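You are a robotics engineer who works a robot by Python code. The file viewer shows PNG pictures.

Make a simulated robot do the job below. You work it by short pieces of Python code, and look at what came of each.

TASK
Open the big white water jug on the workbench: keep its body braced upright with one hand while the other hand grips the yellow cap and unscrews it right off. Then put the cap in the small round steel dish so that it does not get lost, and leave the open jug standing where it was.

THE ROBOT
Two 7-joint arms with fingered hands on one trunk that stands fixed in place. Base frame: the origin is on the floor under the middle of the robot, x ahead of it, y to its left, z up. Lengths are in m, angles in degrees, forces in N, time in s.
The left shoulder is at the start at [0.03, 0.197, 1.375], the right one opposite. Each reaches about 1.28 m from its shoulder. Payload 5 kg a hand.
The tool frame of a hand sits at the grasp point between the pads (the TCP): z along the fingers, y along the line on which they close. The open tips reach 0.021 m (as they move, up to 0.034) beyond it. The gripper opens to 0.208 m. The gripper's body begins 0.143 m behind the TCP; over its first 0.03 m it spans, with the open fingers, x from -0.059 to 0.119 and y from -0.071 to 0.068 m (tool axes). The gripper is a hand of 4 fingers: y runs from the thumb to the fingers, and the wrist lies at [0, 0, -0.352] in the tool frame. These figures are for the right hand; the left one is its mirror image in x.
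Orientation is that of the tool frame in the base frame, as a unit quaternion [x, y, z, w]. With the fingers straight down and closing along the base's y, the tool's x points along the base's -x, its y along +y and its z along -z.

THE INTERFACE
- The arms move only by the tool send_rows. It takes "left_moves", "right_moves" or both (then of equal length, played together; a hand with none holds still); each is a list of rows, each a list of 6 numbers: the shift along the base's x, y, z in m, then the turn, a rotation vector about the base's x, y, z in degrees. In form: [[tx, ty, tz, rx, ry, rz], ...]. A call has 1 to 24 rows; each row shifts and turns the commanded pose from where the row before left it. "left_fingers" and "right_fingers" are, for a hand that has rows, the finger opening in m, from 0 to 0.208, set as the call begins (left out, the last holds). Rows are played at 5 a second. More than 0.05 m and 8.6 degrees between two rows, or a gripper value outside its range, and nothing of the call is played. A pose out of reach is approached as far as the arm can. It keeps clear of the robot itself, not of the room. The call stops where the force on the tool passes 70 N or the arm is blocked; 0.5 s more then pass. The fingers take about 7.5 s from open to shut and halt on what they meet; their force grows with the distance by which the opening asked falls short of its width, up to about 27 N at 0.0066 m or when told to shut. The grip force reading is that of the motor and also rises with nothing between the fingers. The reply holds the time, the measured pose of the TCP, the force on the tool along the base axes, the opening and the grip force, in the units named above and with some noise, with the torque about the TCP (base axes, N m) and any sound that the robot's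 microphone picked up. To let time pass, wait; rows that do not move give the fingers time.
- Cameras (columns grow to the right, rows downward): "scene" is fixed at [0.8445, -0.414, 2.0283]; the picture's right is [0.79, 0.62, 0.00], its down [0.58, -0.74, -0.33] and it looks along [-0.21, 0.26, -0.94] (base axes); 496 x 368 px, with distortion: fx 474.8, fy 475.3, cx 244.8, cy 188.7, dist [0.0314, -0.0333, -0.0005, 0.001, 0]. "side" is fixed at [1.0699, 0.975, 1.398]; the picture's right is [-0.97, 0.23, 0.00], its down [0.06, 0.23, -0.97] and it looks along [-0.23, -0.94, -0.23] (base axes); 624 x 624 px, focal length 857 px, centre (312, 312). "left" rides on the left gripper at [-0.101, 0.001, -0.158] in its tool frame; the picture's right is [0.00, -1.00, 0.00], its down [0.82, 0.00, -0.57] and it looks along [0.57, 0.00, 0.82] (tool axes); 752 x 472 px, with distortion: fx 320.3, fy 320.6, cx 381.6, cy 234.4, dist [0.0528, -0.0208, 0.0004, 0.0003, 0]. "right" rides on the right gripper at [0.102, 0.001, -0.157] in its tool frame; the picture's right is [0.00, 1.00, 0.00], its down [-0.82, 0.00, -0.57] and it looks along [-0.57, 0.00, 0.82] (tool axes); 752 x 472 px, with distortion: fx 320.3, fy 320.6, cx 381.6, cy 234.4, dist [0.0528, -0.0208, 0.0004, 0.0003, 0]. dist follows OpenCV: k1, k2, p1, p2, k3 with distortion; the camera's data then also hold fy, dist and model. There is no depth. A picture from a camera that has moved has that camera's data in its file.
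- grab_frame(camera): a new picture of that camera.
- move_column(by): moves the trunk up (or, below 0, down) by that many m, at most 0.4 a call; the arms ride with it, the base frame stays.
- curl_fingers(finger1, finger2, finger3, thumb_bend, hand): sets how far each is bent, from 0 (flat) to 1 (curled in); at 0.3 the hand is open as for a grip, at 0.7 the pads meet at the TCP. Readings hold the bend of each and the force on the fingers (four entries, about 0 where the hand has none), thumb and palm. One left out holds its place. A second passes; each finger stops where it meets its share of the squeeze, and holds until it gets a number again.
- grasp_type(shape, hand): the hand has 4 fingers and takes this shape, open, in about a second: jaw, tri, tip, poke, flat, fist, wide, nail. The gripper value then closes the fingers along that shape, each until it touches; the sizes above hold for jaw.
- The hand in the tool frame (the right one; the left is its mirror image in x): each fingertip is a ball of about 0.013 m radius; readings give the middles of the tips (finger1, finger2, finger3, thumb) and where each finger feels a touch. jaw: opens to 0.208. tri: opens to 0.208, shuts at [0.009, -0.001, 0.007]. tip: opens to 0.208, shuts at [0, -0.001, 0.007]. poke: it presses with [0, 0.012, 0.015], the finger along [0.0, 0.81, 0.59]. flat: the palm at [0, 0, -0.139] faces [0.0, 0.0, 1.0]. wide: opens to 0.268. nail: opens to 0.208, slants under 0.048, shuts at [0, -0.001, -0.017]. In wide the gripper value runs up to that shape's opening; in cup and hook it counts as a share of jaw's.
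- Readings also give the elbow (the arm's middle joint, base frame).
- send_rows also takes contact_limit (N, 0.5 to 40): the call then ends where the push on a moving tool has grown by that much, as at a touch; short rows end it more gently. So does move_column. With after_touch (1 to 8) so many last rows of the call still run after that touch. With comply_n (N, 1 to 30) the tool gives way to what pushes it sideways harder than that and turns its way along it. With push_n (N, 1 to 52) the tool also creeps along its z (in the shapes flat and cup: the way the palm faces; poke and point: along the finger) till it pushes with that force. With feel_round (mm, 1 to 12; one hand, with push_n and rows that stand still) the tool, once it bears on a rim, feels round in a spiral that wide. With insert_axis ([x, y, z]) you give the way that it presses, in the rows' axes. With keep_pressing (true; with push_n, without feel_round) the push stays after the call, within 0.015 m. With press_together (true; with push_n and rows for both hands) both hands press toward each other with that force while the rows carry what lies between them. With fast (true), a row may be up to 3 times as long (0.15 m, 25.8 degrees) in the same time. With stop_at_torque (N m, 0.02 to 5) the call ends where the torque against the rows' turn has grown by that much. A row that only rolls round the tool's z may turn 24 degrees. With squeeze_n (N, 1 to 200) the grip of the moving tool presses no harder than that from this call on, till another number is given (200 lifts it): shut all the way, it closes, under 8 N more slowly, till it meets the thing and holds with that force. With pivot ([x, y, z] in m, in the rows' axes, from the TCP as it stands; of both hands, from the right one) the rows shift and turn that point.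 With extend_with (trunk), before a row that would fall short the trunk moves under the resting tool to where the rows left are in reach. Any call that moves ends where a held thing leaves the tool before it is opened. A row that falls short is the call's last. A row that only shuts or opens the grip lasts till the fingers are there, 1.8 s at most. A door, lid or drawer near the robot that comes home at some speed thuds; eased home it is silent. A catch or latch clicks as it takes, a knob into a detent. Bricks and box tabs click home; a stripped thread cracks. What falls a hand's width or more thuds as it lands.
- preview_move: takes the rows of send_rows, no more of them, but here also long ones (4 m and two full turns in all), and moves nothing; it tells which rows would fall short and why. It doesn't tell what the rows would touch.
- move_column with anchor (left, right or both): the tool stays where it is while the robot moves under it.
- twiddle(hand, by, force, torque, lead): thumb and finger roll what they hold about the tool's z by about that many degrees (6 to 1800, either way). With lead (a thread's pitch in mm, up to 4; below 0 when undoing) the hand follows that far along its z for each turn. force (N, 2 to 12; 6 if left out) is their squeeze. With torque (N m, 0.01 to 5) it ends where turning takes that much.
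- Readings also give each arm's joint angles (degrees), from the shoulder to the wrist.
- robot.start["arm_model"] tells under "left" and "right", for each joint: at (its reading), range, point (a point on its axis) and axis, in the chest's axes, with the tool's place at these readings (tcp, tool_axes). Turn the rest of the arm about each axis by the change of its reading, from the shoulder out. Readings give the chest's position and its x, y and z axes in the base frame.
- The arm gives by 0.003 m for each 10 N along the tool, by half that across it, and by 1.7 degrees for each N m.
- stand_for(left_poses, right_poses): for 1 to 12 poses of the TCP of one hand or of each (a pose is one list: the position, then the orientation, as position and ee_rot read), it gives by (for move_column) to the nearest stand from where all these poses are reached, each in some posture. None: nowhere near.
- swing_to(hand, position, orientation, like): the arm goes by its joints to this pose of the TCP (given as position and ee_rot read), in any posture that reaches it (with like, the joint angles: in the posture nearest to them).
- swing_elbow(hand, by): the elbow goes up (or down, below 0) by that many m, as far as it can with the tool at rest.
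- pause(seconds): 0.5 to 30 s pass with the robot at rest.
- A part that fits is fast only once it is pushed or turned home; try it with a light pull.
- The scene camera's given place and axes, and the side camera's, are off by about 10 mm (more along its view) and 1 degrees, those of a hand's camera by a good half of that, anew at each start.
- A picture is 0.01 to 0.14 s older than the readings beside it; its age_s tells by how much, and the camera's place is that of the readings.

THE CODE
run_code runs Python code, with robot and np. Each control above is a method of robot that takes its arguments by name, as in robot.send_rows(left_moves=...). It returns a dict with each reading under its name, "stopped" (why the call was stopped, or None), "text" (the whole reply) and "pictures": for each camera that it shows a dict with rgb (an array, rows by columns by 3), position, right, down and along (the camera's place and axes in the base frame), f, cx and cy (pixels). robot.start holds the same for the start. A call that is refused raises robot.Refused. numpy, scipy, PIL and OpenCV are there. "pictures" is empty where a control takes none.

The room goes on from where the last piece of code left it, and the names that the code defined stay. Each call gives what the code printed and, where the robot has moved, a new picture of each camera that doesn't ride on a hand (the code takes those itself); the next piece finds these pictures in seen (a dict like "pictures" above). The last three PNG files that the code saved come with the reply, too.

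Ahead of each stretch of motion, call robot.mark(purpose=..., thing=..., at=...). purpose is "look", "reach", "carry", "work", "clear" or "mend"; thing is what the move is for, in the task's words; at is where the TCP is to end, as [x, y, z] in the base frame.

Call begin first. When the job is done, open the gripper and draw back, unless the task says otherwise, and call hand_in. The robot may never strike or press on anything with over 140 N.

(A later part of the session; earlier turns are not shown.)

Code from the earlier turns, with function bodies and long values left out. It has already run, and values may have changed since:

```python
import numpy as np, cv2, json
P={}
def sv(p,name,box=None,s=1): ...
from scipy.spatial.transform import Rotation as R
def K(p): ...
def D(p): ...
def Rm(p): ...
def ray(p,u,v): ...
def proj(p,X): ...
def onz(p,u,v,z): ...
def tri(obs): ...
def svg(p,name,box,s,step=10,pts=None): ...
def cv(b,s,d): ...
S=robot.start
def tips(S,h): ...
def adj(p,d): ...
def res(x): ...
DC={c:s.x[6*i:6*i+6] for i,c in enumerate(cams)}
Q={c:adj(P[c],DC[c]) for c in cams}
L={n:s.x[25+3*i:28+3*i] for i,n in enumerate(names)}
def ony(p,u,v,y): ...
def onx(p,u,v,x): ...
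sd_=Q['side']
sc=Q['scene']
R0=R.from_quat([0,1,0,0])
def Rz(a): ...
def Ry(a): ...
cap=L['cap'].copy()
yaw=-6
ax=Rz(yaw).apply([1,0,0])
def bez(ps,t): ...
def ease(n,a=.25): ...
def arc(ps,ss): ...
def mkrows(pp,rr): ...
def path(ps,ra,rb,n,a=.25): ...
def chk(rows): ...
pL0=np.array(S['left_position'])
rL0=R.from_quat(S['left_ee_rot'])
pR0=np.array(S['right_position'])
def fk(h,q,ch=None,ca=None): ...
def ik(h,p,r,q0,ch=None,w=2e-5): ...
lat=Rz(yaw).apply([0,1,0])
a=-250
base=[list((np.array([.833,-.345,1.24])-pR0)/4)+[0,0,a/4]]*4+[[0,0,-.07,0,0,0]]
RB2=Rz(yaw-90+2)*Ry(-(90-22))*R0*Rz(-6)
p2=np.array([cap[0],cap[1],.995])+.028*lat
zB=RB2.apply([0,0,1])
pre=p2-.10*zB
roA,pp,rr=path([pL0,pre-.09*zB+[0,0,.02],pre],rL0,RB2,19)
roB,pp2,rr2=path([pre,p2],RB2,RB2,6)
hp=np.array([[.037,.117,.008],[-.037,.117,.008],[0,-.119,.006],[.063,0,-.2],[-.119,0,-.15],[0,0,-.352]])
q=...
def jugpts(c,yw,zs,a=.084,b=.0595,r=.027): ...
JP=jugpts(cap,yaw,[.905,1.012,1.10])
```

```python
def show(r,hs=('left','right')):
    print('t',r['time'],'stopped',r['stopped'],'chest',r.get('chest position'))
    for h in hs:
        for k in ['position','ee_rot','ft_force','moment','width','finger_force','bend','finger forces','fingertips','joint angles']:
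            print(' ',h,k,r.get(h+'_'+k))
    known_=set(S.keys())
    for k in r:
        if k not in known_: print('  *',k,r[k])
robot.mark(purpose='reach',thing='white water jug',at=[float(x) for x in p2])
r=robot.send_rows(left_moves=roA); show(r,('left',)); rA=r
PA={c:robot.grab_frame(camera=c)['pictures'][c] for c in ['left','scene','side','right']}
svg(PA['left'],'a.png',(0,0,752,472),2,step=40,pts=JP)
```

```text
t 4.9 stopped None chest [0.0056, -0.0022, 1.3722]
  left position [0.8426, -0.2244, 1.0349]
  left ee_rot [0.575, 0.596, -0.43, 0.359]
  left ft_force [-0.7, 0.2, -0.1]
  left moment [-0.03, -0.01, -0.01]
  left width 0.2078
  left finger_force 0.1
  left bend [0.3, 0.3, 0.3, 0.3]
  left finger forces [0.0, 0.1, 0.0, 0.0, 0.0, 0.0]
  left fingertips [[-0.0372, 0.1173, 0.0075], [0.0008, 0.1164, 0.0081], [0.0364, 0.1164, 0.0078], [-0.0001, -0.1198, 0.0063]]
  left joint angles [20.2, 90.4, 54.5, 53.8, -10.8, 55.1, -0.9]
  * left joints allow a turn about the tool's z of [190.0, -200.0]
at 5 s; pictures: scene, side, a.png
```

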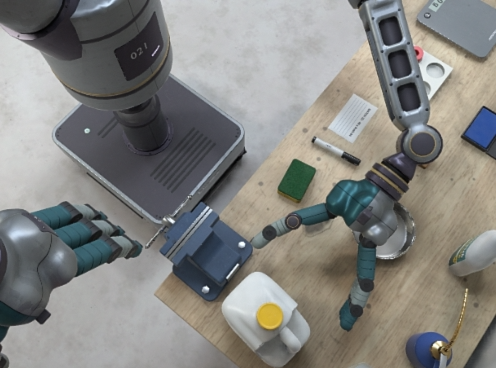

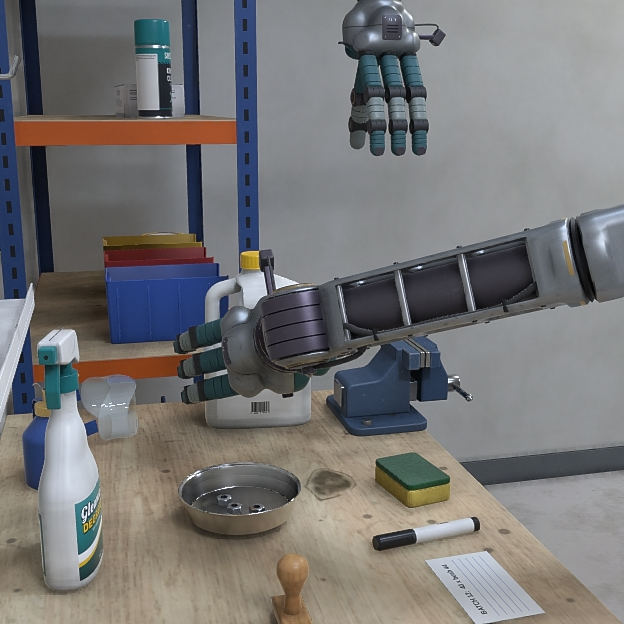

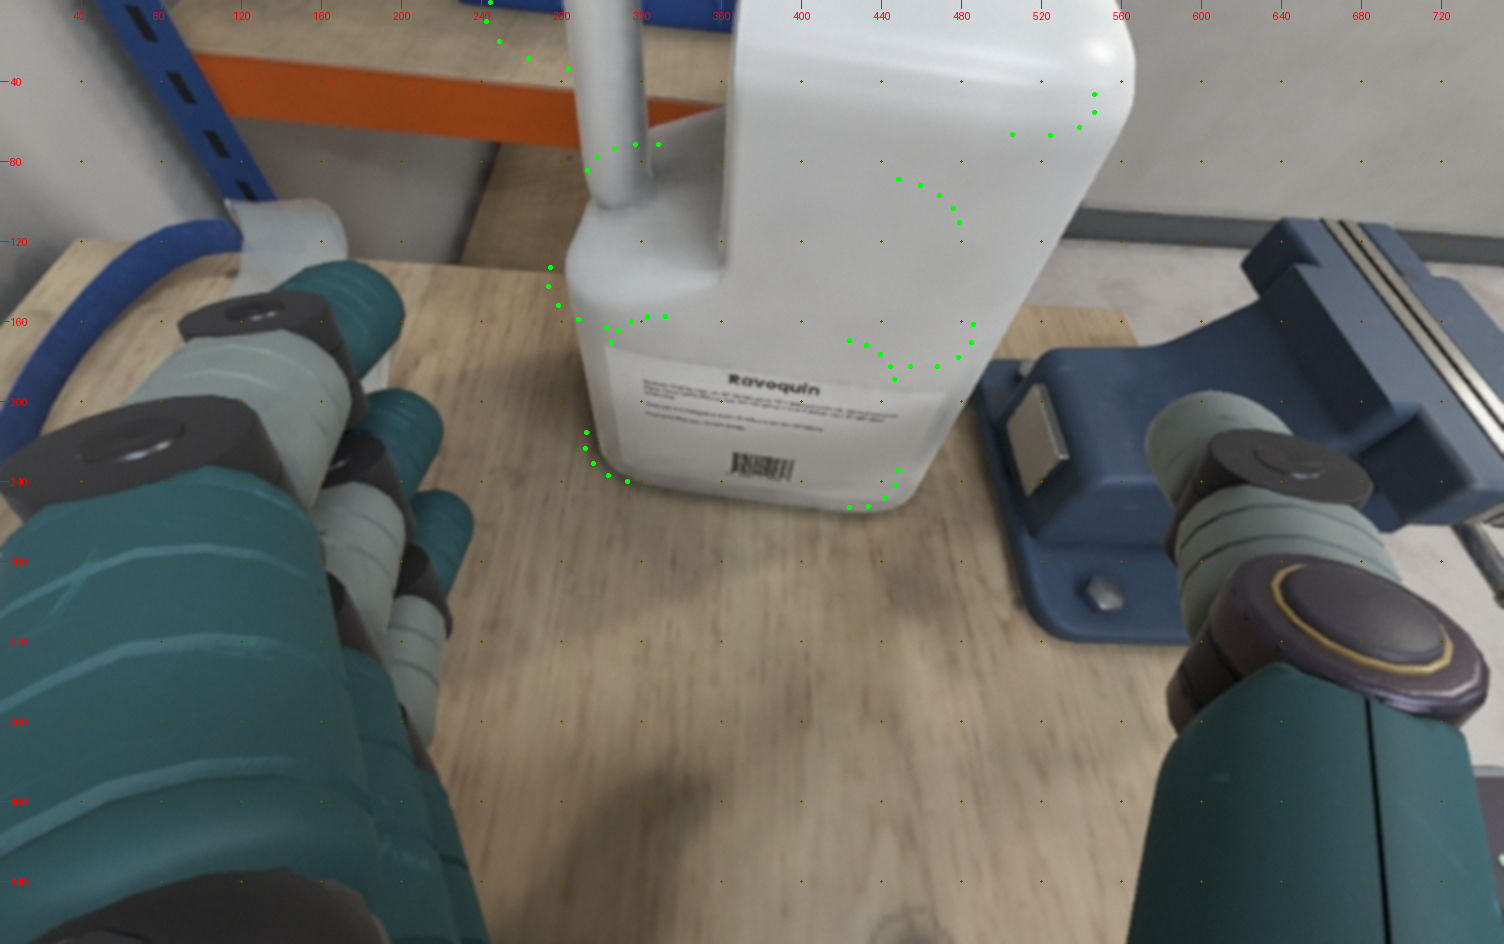

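```python
def corr(c,p):
    if c in('scene','side'): return adj(p,DC[c])
    M=Rm(p)@Rm(P[c]).T
    return adj(p,np.r_[M@DC[c][:3],M@DC[c][3:]])
def sph(p,c,rad=.013,n=16):
    d=c-p['position'];d/=np.linalg.norm(d);a=np.cross(d,[0.1,0.2,1]);a/=np.linalg.norm(a);b=np.cross(d,a)
    return np.array([c+rad*(a*np.cos(t)+b*np.sin(t)) for t in np.linspace(0,2*np.pi,n,endpoint=False)])
pl=corr('left',PA['left']); T=tips(rA,'left')
svg(pl,'a.png',(100,0,752,330),2.4,step=40,pts=np.r_[JP,[L['b1'],L['j2'],L['cor']],np.concatenate([sph(pl,t) for t in T])])
ps=corr('scene',PA['scene'])
svg(ps,'b.png',(210,170,420,368),5,step=20,pts=np.r_[JP,np.concatenate([sph(ps,t) for t in T])])
print(pre,RB2.as_quat())
```

```text
[ 0.84260104 -0.22504504  1.03246066] [ 0.57589789  0.59635972 -0.42836662  0.35944227]
at 5 s; pictures: a.png, b.png
```

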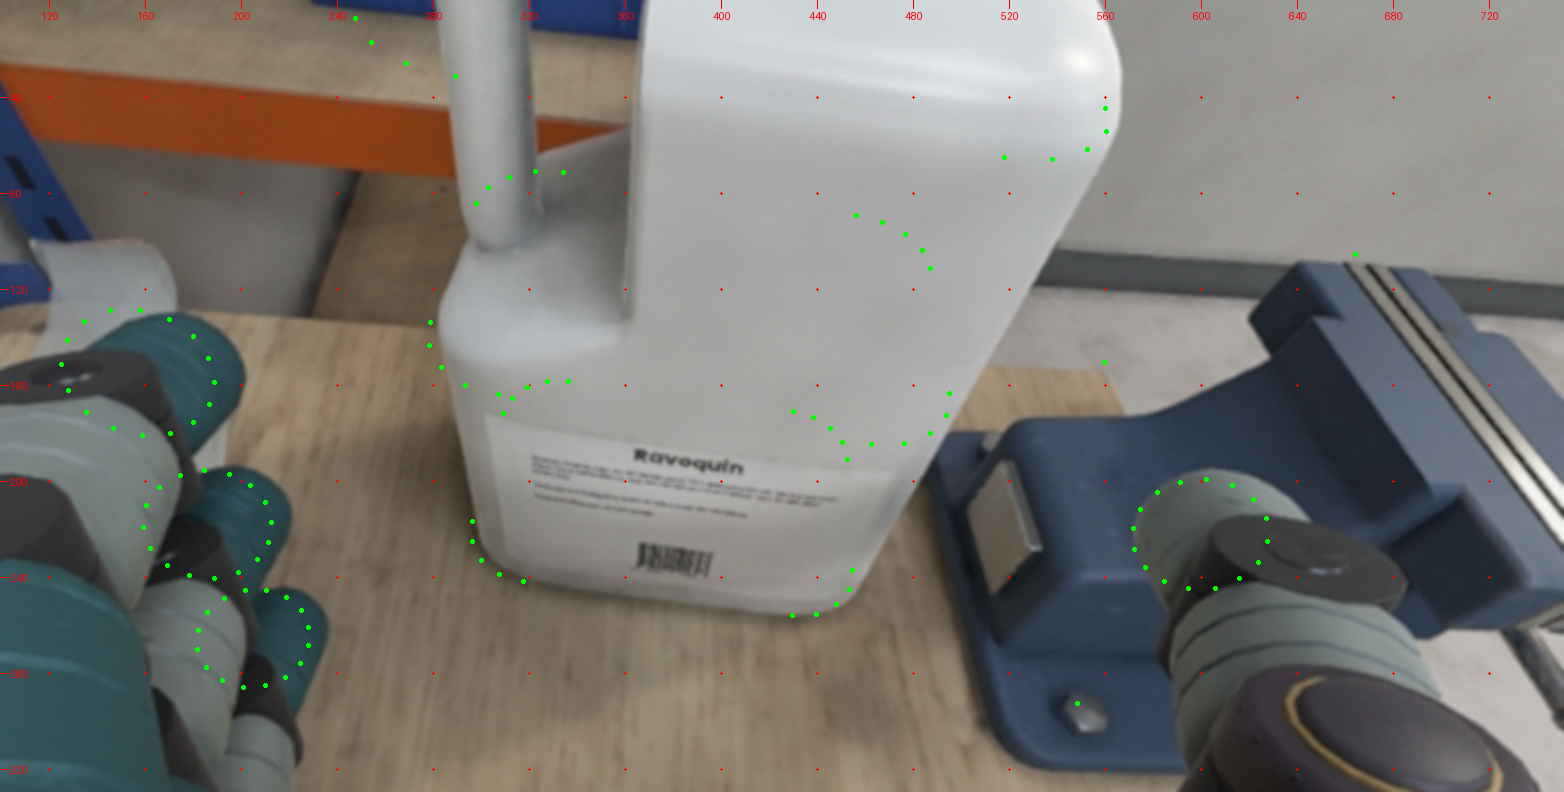

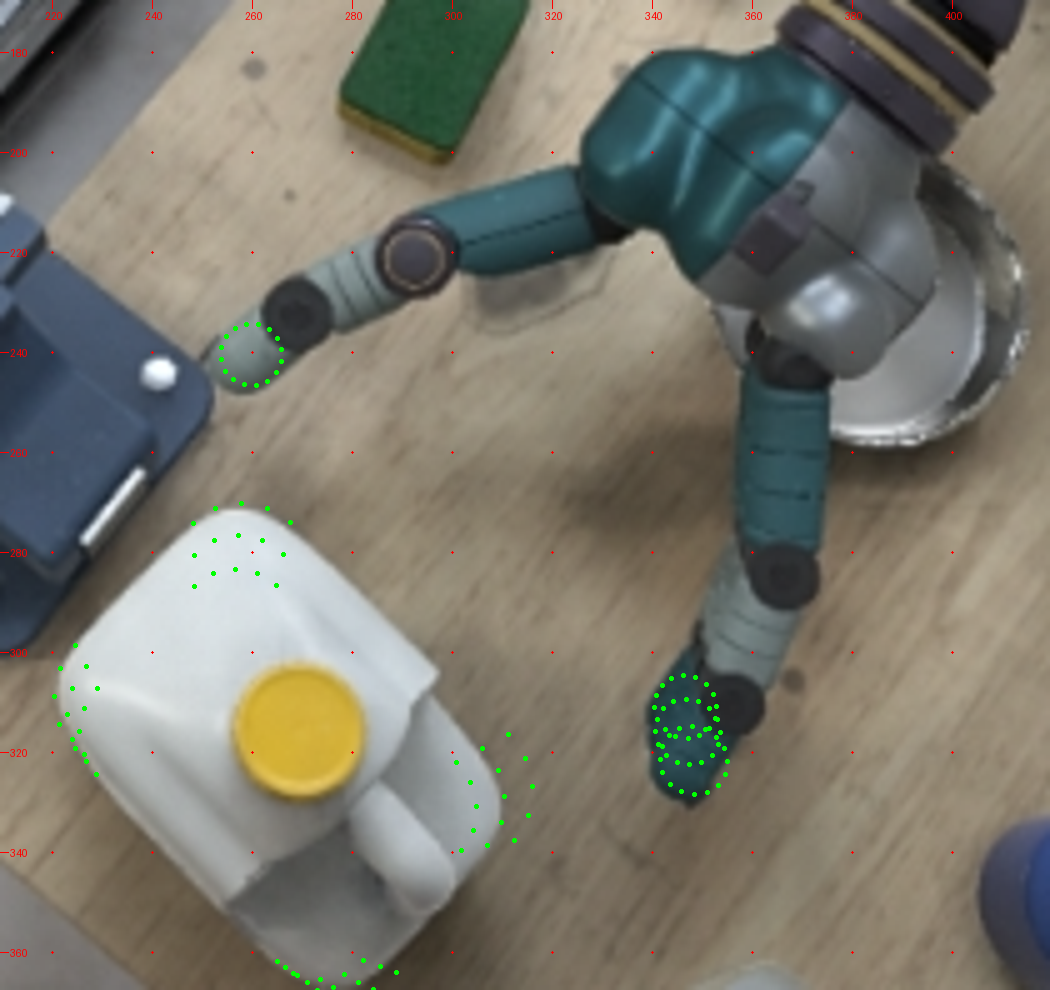

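```python
RB3=Rz(yaw-90-1)*Ry(-(90-22))*R0*Rz(-6)
p3=np.array([cap[0],cap[1],.992])+.033*lat-.0005*ax
roB,_,_=path([pre,p3],RB2,RB3,7); chk(roB)
pv=robot.preview_move(left_moves=roB); print(pv['text'])
assert 'every row is in reach' in pv['text']
robot.mark(purpose='reach',thing='white water jug',at=[float(x) for x in p3])
r=robot.send_rows(left_moves=roB,left_fingers=0.198); show(r,('left',)); rB=r
PB={c:robot.grab_frame(camera=c)['pictures'][c] for c in ['left','scene','side','right']}
T=tips(rB,'left')
pl=corr('left',PB['left']);svg(pl,'a.png',(0,0,752,472),2,step=40,pts=JP)
ps=corr('scene',PB['scene']);svg(ps,'b.png',(190,190,400,368),5,step=20,pts=np.r_[JP,np.concatenate([sph(ps,t) for t in T])])
svg(PB['right'],'c.png',(400,100,620,350),4,step=20)
print([( round(float((t-cap)@ax),4),round(float((t-cap)@lat),4),round(float(t[2]),4)) for t in T])
```

```text
7 rows max 0.0168 0.52
every row is in reach
left fingertips at the last pose, as now bent (base frame): [[0.952, -0.343, 1.014], [0.949, -0.329, 0.98], [0.947, -0.315, 0.946], [0.715, -0.307, 1.004]]
t 6.8 stopped None chest [0.0056, -0.0027, 1.3722]
  left position [0.8351, -0.3108, 0.9942]
  left ee_rot [0.591, 0.583, -0.438, 0.345]
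  left ft_force [0.2, -0.9, 0.3]
  left moment [-0.01, -0.02, 0.02]
  left width 0.1978
  left finger_force 0.1
  left bend [0.32, 0.32, 0.32, 0.32]
  left finger forces [0.0, 0.0, 0.0, 0.0, 0.0, 0.1]
  left fingertips [[-0.0369, 0.112, 0.009], [-0.0002, 0.1119, 0.0095], [0.0367, 0.1114, 0.0086], [-0.0002, -0.1145, 0.0065]]
  left joint angles [10.3, 98.1, 53.9, 39.8, -9.8, 59.0, -3.3]
  * left joints allow a turn about the tool's z of [180.0, -190.0]
[(0.1133, 0.0148, 1.0132), (0.1094, 0.0282, 0.9793), (0.1051, 0.0429, 0.9457), (-0.1157, 0.026, 1.0037)]
at 7 s; pictures: scene, side, a.png, b.png, c.png
```

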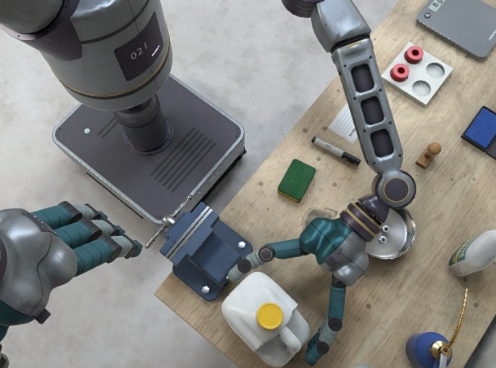

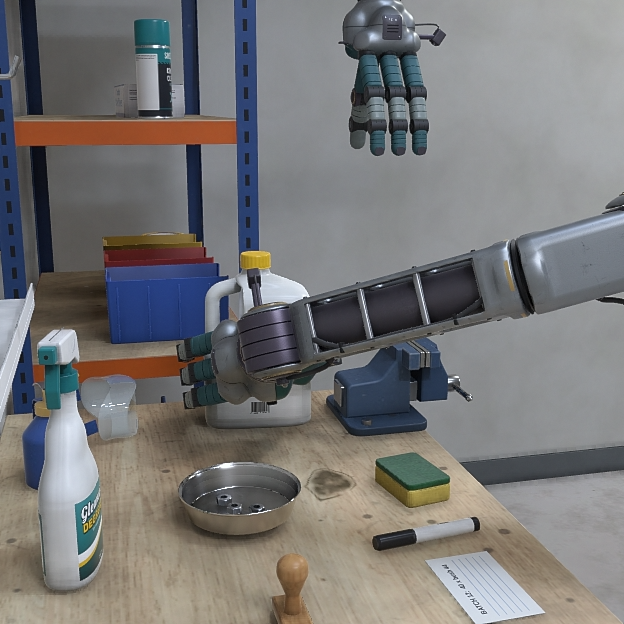

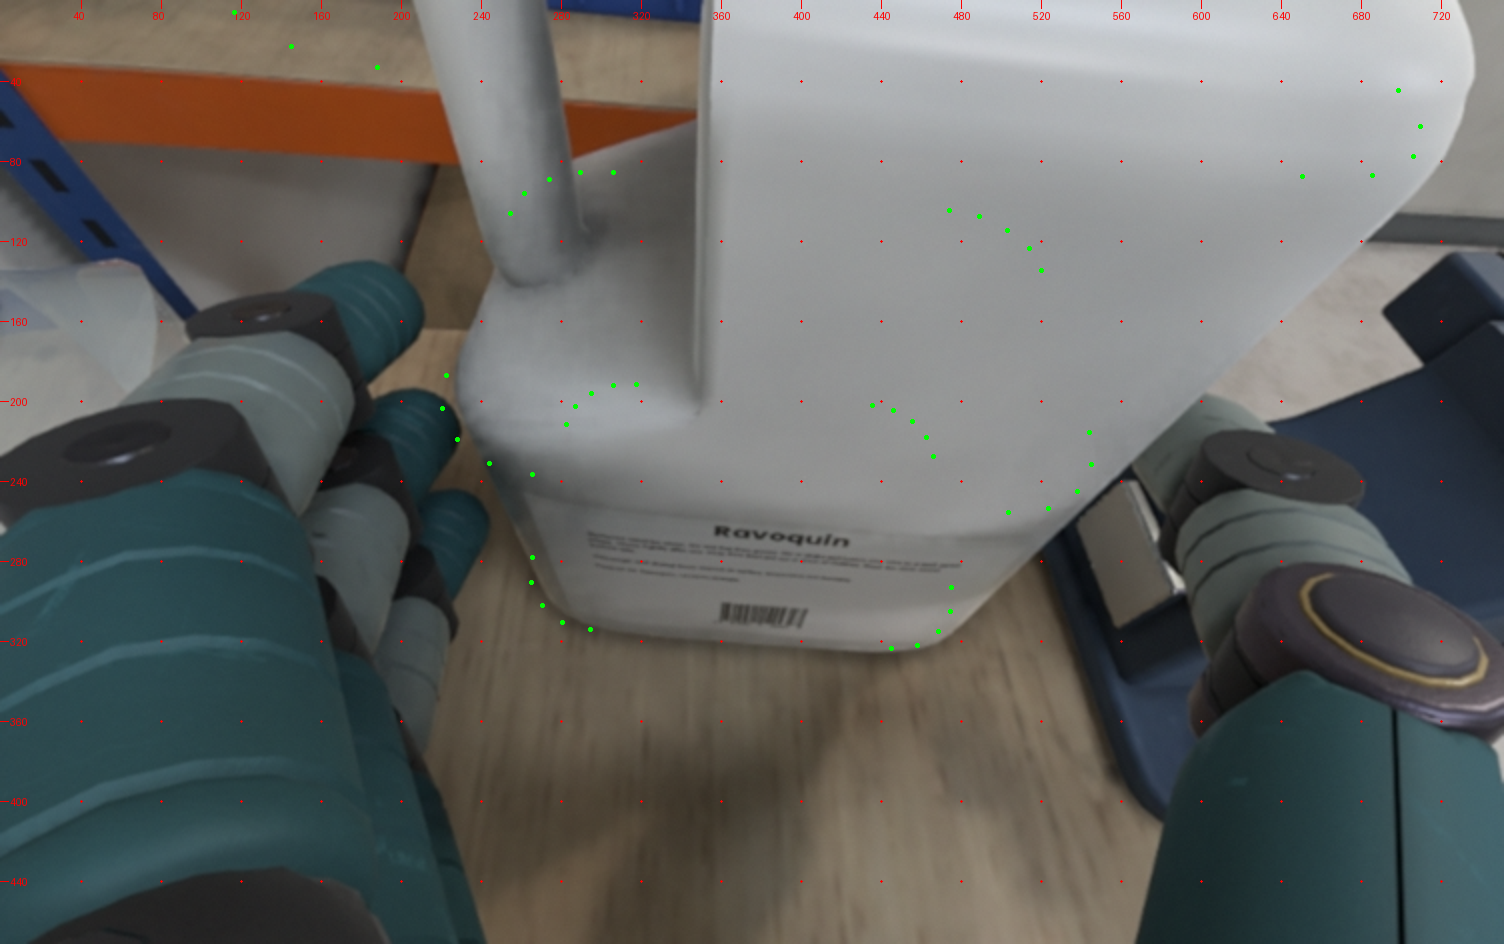

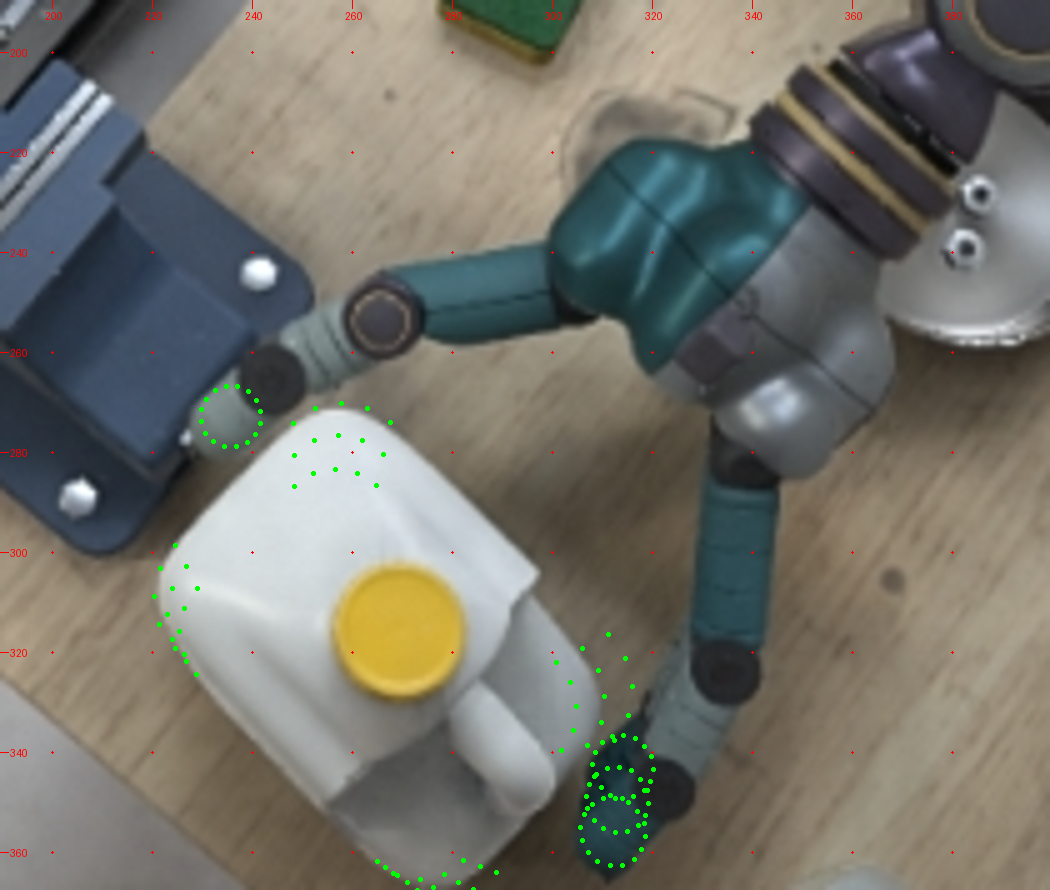

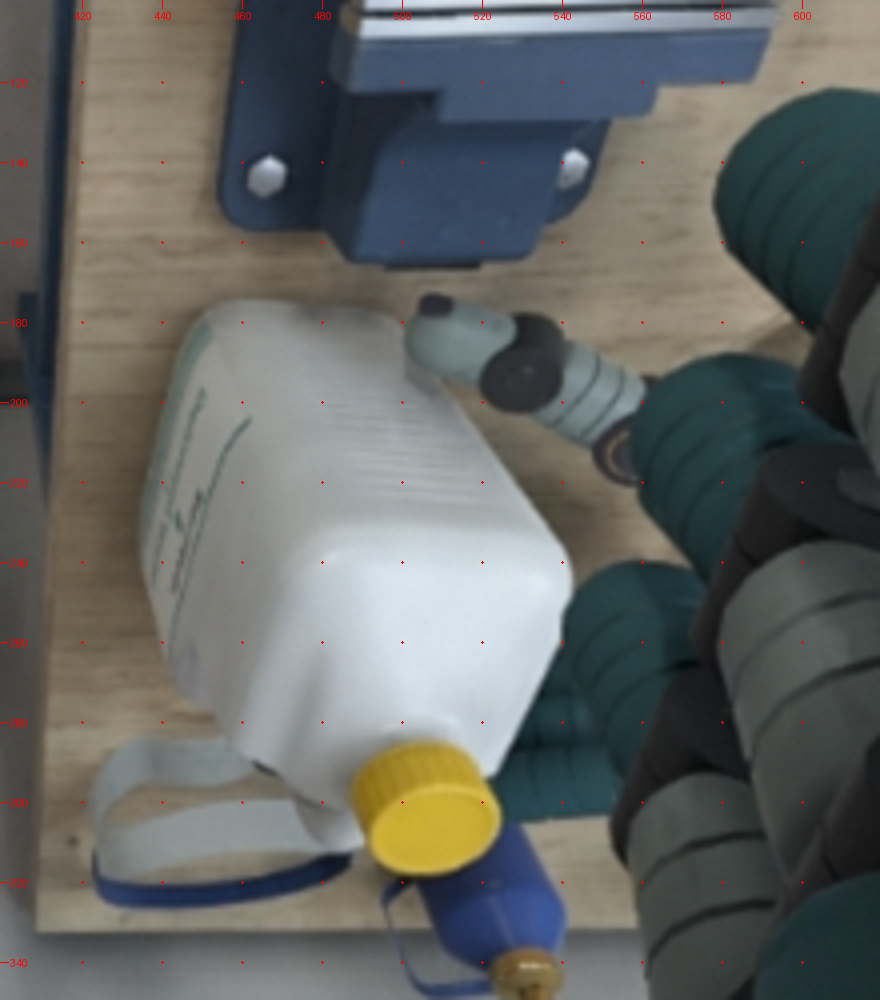

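```python
d=-.003*lat
pLc=p3+d
robot.mark(purpose='reach',thing='white water jug',at=[float(x) for x in pLc])
r=robot.send_rows(left_moves=[list(map(float,d))+[0,0,0]]+[[0]*6]*5,left_fingers=0.150); show(r,('left',)); rC=r
print(r['text'])
PC={c:robot.grab_frame(camera=c)['pictures'][c] for c in ['left','scene','side','right']}
pl=corr('left',PC['left']);svg(pl,'a.png',(0,0,752,472),2,step=40,pts=JP)
def ycen(p,box):
    im=np.asarray(p['rgb']).astype(float)[box[1]:box[3],box[0]:box[2]]
    y=((im[...,0]+im[...,1])/2-im[...,2])/(im.sum(2)/3+1)
    m=(y>.55).astype(np.uint8); n,lab,st,ce=cv2.connectedComponentsWithStats(m); k=1+np.argmax(st[1:,4])
    return (ce[k]+box[:2]).round(2),st[k,4]
for PP in (P,PB,PC): print(ycen(PP['scene'],(245,290,295,340)),ycen(PP['side'],(230,245,280,275)),ycen(PP['right'],(480,275,535,325)))
```

```text
t 8.4 stopped None chest [0.0063, -0.0017, 1.3721]
  left position [0.8354, -0.3143, 0.9939]
  left ee_rot [0.588, 0.583, -0.44, 0.347]
  left ft_force [2.2, 0.8, -0.1]
  left moment [-0.04, 0.09, 0.04]
  left width 0.1633
  left finger_force 26.8
  left bend [0.4, 0.39, 0.38, 0.38]
  left finger forces [9.0, 9.5, 8.3, 0.1, 24.8, 0.1]
  left fingertips [[-0.0373, 0.0907, 0.008], [-0.0002, 0.0946, 0.0088], [0.0367, 0.0962, 0.0078], [-0.0002, -0.0989, 0.0072]]
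  left joint angles [10.0, 98.3, 53.9, 39.7, -9.7, 58.8, -3.1]
  * left_mean force [1.71, 0.22, -0.07]
  * left_touch [[-0.0368, 0.0797, 0.0078], [0.0009, 0.0844, 0.0092], [0.0373, 0.0856, 0.0111], [-0.0005, -0.0866, 0.0035]]
  * right_mean force [-0.24, -0.14, 0.27]
  * left joints allow a turn about the tool's z of [180.0, -190.0]
time: 8.4
left_position: [0.8354, -0.3143, 0.9939]
left_ee_rot: [0.588, 0.583, -0.44, 0.347]
left_ft_force: [2.2, 0.8, -0.1]
left_mean force: [1.71, 0.22, -0.07]
left_moment: [-0.04, 0.09, 0.04]
left_width: 0.1633
left_finger_force: 26.8
left_shape: jaw
left_bend: [0.4, 0.39, 0.38, 0.38]
left_finger forces: [9.0, 9.5, 8.3, 0.1, 24.8, 0.1]
left_fingertips: [[-0.0373, 0.0907, 0.008], [-0.0002, 0.0946, 0.0088], [0.0367, 0.0962, 0.0078], [-0.0002, -0.0989, 0.0072]]
left_touch: [[-0.0368, 0.0797, 0.0078], [0.0009, 0.0844, 0.0092], [0.0373, 0.0856, 0.0111], [-0.0005, -0.0866, 0.0035]]
left_joint angles: [10.0, 98.3, 53.9, 39.7, -9.7, 58.8, -3.1]
left_elbow: [0.4987, 0.2075, 1.2728]
right_position: [0.5783, -0.5223, 1.3362]
right_ee_rot: [0.0, 1.0, 0.001, -0.001]
right_ft_force: [-0.6, -0.6, 0.2]
right_mean force: [-0.24, -0.14, 0.27]
right_moment: [0.02, 0.05, 0.02]
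right_width: 0.2079
right_finger_force: 0.2
right_shape: jaw
right_bend: [0.3, 0.3, 0.3, 0.3]
right_finger forces: [0.0, 0.0, 0.1, 0.0, 0.0, 0.0]
right_fingertips: [[0.037, 0.1164, 0.0082], [-0.0006, 0.1165, 0.0095], [-0.0368, 0.1153, 0.0089], [0.0005, -0.1191, 0.0055]]
right_joint angles: [26.4, 11.2, 7.9, 90.9, -21.5, 72.3, -103.2]
right_elbow: [0.1527, -0.4051, 1.7903]
left joints allow a turn about the tool's z of: [180.0, -190.0]
trunk travel left (down, up): [-0.227, 0.263]
chest position: [0.0063, -0.0017, 1.3721]
chest axes: [[1.0, 0.0, -0.0047], [0.0, 1.0, 0.0019], [0.0047, -0.0019, 1.0]]
(array([269.39, 316.28]), np.int32(529)) (array([254.89, 260.09]), np.int32(464)) (array([505.68, 301.43]), np.int32(895))
(array([269.41, 316.33]), np.int32(532)) (array([255.04, 259.77]), np.int32(448)) (array([505.51, 301.94]), np.int32(919))
(array([268.69, 315.3 ]), np.int32(525)) (array([256.55, 259.71]), np.int32(436)) (array([506.34, 300.91]), np.int32(917))
at 8 s; pictures: scene, side, a.png
```

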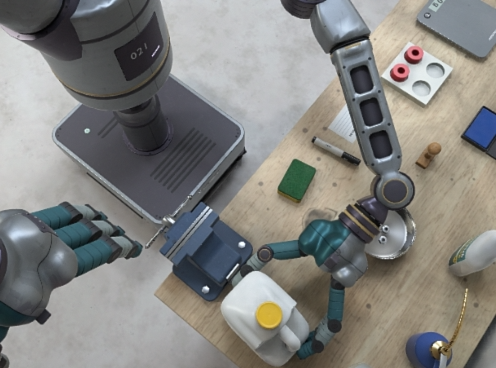

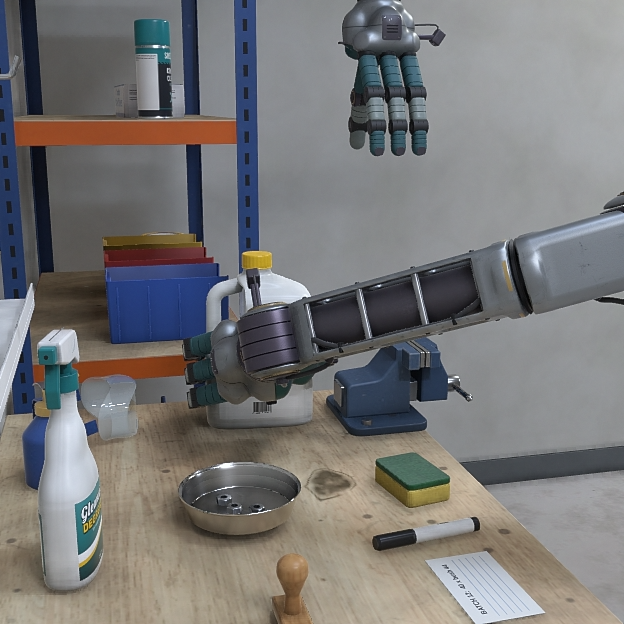

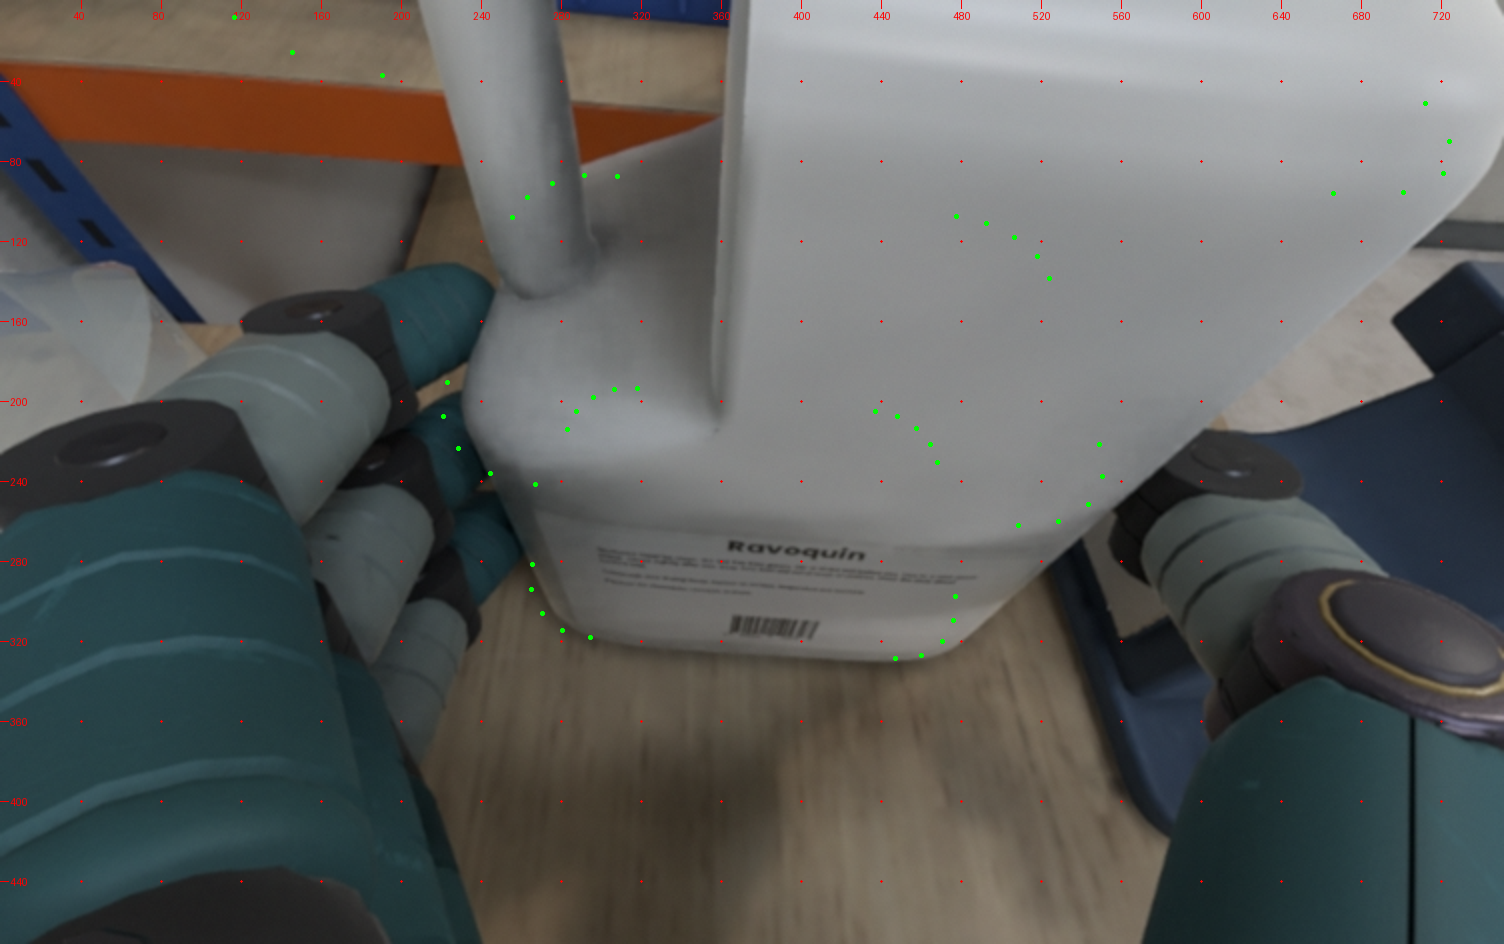

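```python
cap1=cap+np.array([-.0025,0.0003,0])
hov=np.array([cap1[0],cap1[1],1.225])
psi0=-245
n=24; ss=ease(n,.2); pp=arc([pR0,[.59,-.31,1.33],[.80,-.33,1.31],hov],ss)
rr=[Rz(psi0*s)*R0 for s in ss]; rr[0]=R.from_quat(S['right_ee_rot'])
roR=mkrows(pp,rr); chk(roR)
def dpost(p): return np.hypot(max(.78-p[0],0),max(p[1]+.568,0))
hp=np.array([[.037,.164,-.03],[-.037,.164,-.03],[0,-.119,0],[.11,0,-.15]])
q=np.array(S['right_joint angles'])
for p_,r_ in zip(pp,rr):
    q,e=ik('right',p_,r_,q); print(p_.round(3),[round(float(dpost(x))-.013,3) for x in p_+r_.apply(hp)],q.round(0))
print(robot.preview_move(right_moves=roR)['text'])
```

```text
24 rows max 0.0194 12.07
[ 0.578 -0.524  1.336] [0.304, 0.253, 0.189, 0.302] [  27.   12.    8.   90.  -22.   72. -103.]
[ 0.578 -0.519  1.336] [0.302, 0.25, 0.194, 0.303] [  26.   12.    8.   91.  -22.   72. -100.]
[ 0.579 -0.511  1.336] [0.298, 0.244, 0.205, 0.305] [ 25.  12.   7.  91. -22.  72. -94.]
[ 0.58  -0.499  1.335] [0.292, 0.235, 0.219, 0.308] [ 24.  12.   7.  92. -22.  71. -85.]
[ 0.583 -0.482  1.335] [0.282, 0.223, 0.236, 0.312] [ 22.  12.   6.  93. -22.  71. -73.]
[ 0.588 -0.464  1.334] [0.27, 0.207, 0.253, 0.315] [ 19.  12.   6.  94. -22.  71. -59.]
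[ 0.594 -0.445  1.333] [0.257, 0.19, 0.268, 0.316] [ 17.  12.   5.  94. -22.  71. -45.]
[ 0.602 -0.428  1.331] [0.241, 0.172, 0.282, 0.317] [ 15.  13.   4.  94. -22.  70. -31.]
[ 0.612 -0.411  1.329] [0.225, 0.153, 0.295, 0.316] [ 12.  14.   4.  94. -22.  70. -18.]
[ 0.624 -0.396  1.327] [0.206, 0.133, 0.307, 0.312] [ 10.  15.   2.  93. -22.  70.  -4.]
[ 0.638 -0.383  1.324] [0.185, 0.112, 0.317, 0.307] [  8.  17.   1.  92. -22.  70.   9.]
[ 0.653 -0.371  1.321] [0.162, 0.092, 0.325, 0.3] [  5.  19.  -0.  90. -21.  71.  22.]
[ 0.669 -0.361  1.317] [0.137, 0.075, 0.331, 0.291] [  3.  21.  -2.  88. -20.  71.  34.]
[ 0.686 -0.353  1.313] [0.114, 0.061, 0.335, 0.281] [  1.  23.  -4.  86. -20.  71.  46.]
[ 0.704 -0.346  1.308] [0.092, 0.053, 0.338, 0.269] [ -1.  25.  -6.  83. -19.  71.  58.]
[ 0.722 -0.342  1.303] [0.074, 0.055, 0.339, 0.253] [ -2.  28.  -8.  80. -17.  71.  69.]
[ 0.74  -0.339  1.296] [0.06, 0.066, 0.339, 0.234] [ -3.  30. -10.  77. -16.  72.  80.]
[ 0.758 -0.337  1.289] [0.052, 0.084, 0.337, 0.213] [ -5.  33. -12.  74. -14.  72.  91.]
[ 0.775 -0.336  1.28 ] [0.052, 0.104, 0.333, 0.19] [ -5.  36. -15.  71. -12.  72. 102.]
[ 0.792 -0.337  1.27 ] [0.061, 0.127, 0.324, 0.168] [ -6.  38. -17.  68. -10.  73. 113.]
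[ 0.807 -0.339  1.258] [0.079, 0.15, 0.308, 0.147] [ -6.  41. -19.  65.  -8.  73. 123.]
[ 0.818 -0.341  1.246] [0.098, 0.172, 0.291, 0.13] [ -7.  43. -21.  63.  -6.  73. 132.]
[ 0.825 -0.343  1.236] [0.114, 0.188, 0.277, 0.12] [ -7.  45. -23.  61.  -4.  73. 139.]
[ 0.829 -0.344  1.229] [0.126, 0.2, 0.266, 0.113] [ -7.  46. -23.  61.  -3.  73. 144.]
[ 0.831 -0.345  1.225] [0.133, 0.206, 0.26, 0.11] [ -7.  46. -24.  61.  -3.  72. 146.]
every row is in reach
right fingertips at the last pose, as now bent (base frame): [[0.741, -0.426, 1.218], [0.725, -0.393, 1.218], [0.71, -0.359, 1.218], [0.938, -0.293, 1.221]]
at 8 s; pictures: scene, side
```

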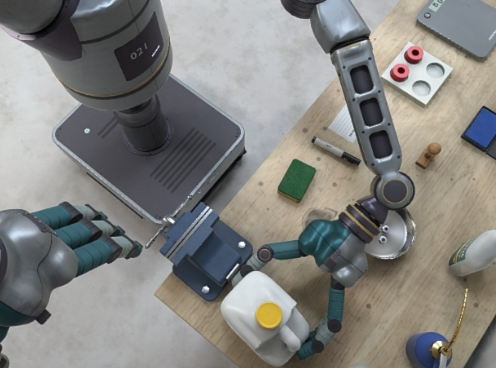

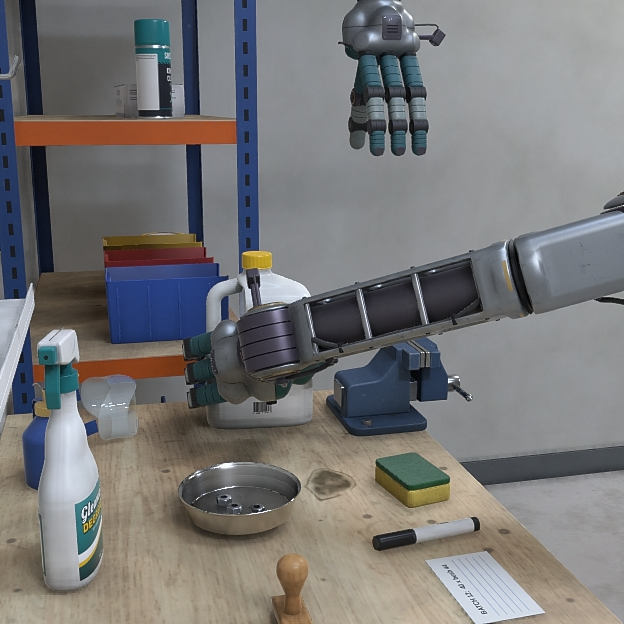

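```python
psi0=-250
rr=[Rz(psi0*s)*R0 for s in ss]; rr[0]=R.from_quat(S['right_ee_rot'])
roR=mkrows(pp,rr); chk(roR)
robot.mark(purpose='reach',thing='yellow cap',at=[float(cap1[0]),float(cap1[1]),1.17])
r=robot.grasp_type(shape='tip',hand='right'); show(r,('right',))
ft=np.array(r['right_fingertips'])
assert np.hypot(ft[:,0],ft[:,1]).max()<.18
r=robot.send_rows(right_moves=roR,right_fingers=0.072,fast=True); show(r); rD=r
PD={c:robot.grab_frame(camera=c)['pictures'][c] for c in ['left','scene','side','right']}
def cappts(c,rad=.0237,h=.0215): return np.array([c+[rad*np.cos(t),rad*np.sin(t),-dz] for dz in (0,h) for t in np.linspace(0,2*np.pi,24,endpoint=False)])
pr=corr('right',PD['right']);T=tips(rD,'right')
svg(pr,'a.png',(150,0,620,472),2.6,step=20,pts=np.r_[cappts(cap1),np.concatenate([sph(pr,t) for t in T[[1,3]]])])
ps=corr('side',PD['side']);svg(ps,'b.png',(160,90,400,320),5,step=20,pts=np.r_[cappts(cap1),np.concatenate([sph(ps,t) for t in T])])
```

```text
24 rows max 0.0194 12.32
t 9.3 stopped None chest [0.0062, -0.0016, 1.3721]
  right position [0.5782, -0.5222, 1.3364]
  right ee_rot [0.0, 1.0, 0.002, -0.001]
  right ft_force [0.5, 0.6, -0.9]
  right moment [0.0, -0.03, 0.02]
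  right width 0.2079
  right finger_force 0.0
  right bend [0.02, 0.3, 0.02, 0.24]
  right finger forces [0.0, 0.1, 0.1, 0.0, 0.1, 0.1]
  right fingertips [[0.0367, 0.1589, -0.0148], [-0.0006, 0.1165, 0.0095], [-0.0366, 0.1591, -0.0154], [0.0004, -0.1198, 0.0057]]
  right joint angles [26.5, 11.2, 7.9, 90.9, -21.4, 72.3, -103.3]
  * left_touch [[-0.0371, 0.0803, 0.0079], [0.0006, 0.0836, 0.0101], [0.037, 0.0855, 0.0109], [-0.0007, -0.0872, 0.004]]
t 15.4 stopped None chest [0.0069, -0.0017, 1.3732]
  left position [0.8352, -0.3144, 0.9938]
  left ee_rot [0.587, 0.584, -0.439, 0.347]
  left ft_force [1.8, 0.5, -0.1]
  left moment [0.0, 0.11, 0.11]
  left width 0.1624
  left finger_force 26.7
  left bend [0.4, 0.39, 0.38, 0.38]
  left finger forces [8.7, 9.4, 8.2, 0.1, 25.1, 0.0]
  left fingertips [[-0.0363, 0.0901, 0.008], [0.0004, 0.0934, 0.0091], [0.0367, 0.0962, 0.0078], [0.0002, -0.0989, 0.006]]
  left joint angles [10.2, 98.2, 53.8, 40.3, -9.7, 58.3, -3.0]
  right position [0.8301, -0.3439, 1.2271]
  right ee_rot [0.819, -0.574, 0.001, -0.003]
  right ft_force [-0.2, 0.1, 0.2]
  right moment [0.03, -0.03, 0.0]
  right width 0.0727
  right finger_force 0.1
  right bend [0.0, 0.56, 0.0, 0.56]
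  right finger forces [0.1, 0.0, 0.1, 0.0, 0.0, 0.1]
  right fingertips [[0.0367, 0.1642, -0.0188], [0.0005, 0.0487, 0.0076], [-0.0375, 0.164, -0.0184], [0.0003, -0.0518, 0.0059]]
  right joint angles [-7.9, 44.5, -24.7, 62.8, -2.5, 71.5, 151.0]
  * left_touch [[-0.0368, 0.0796, 0.008], [0.0004, 0.0823, 0.0093], [0.0369, 0.0861, 0.0104], [-0.001, -0.0869, 0.0029]]
  * right joints allow a turn about the tool's z of [40.0, -350.0]
at 15 s; pictures: scene, side, a.png, b.png
```

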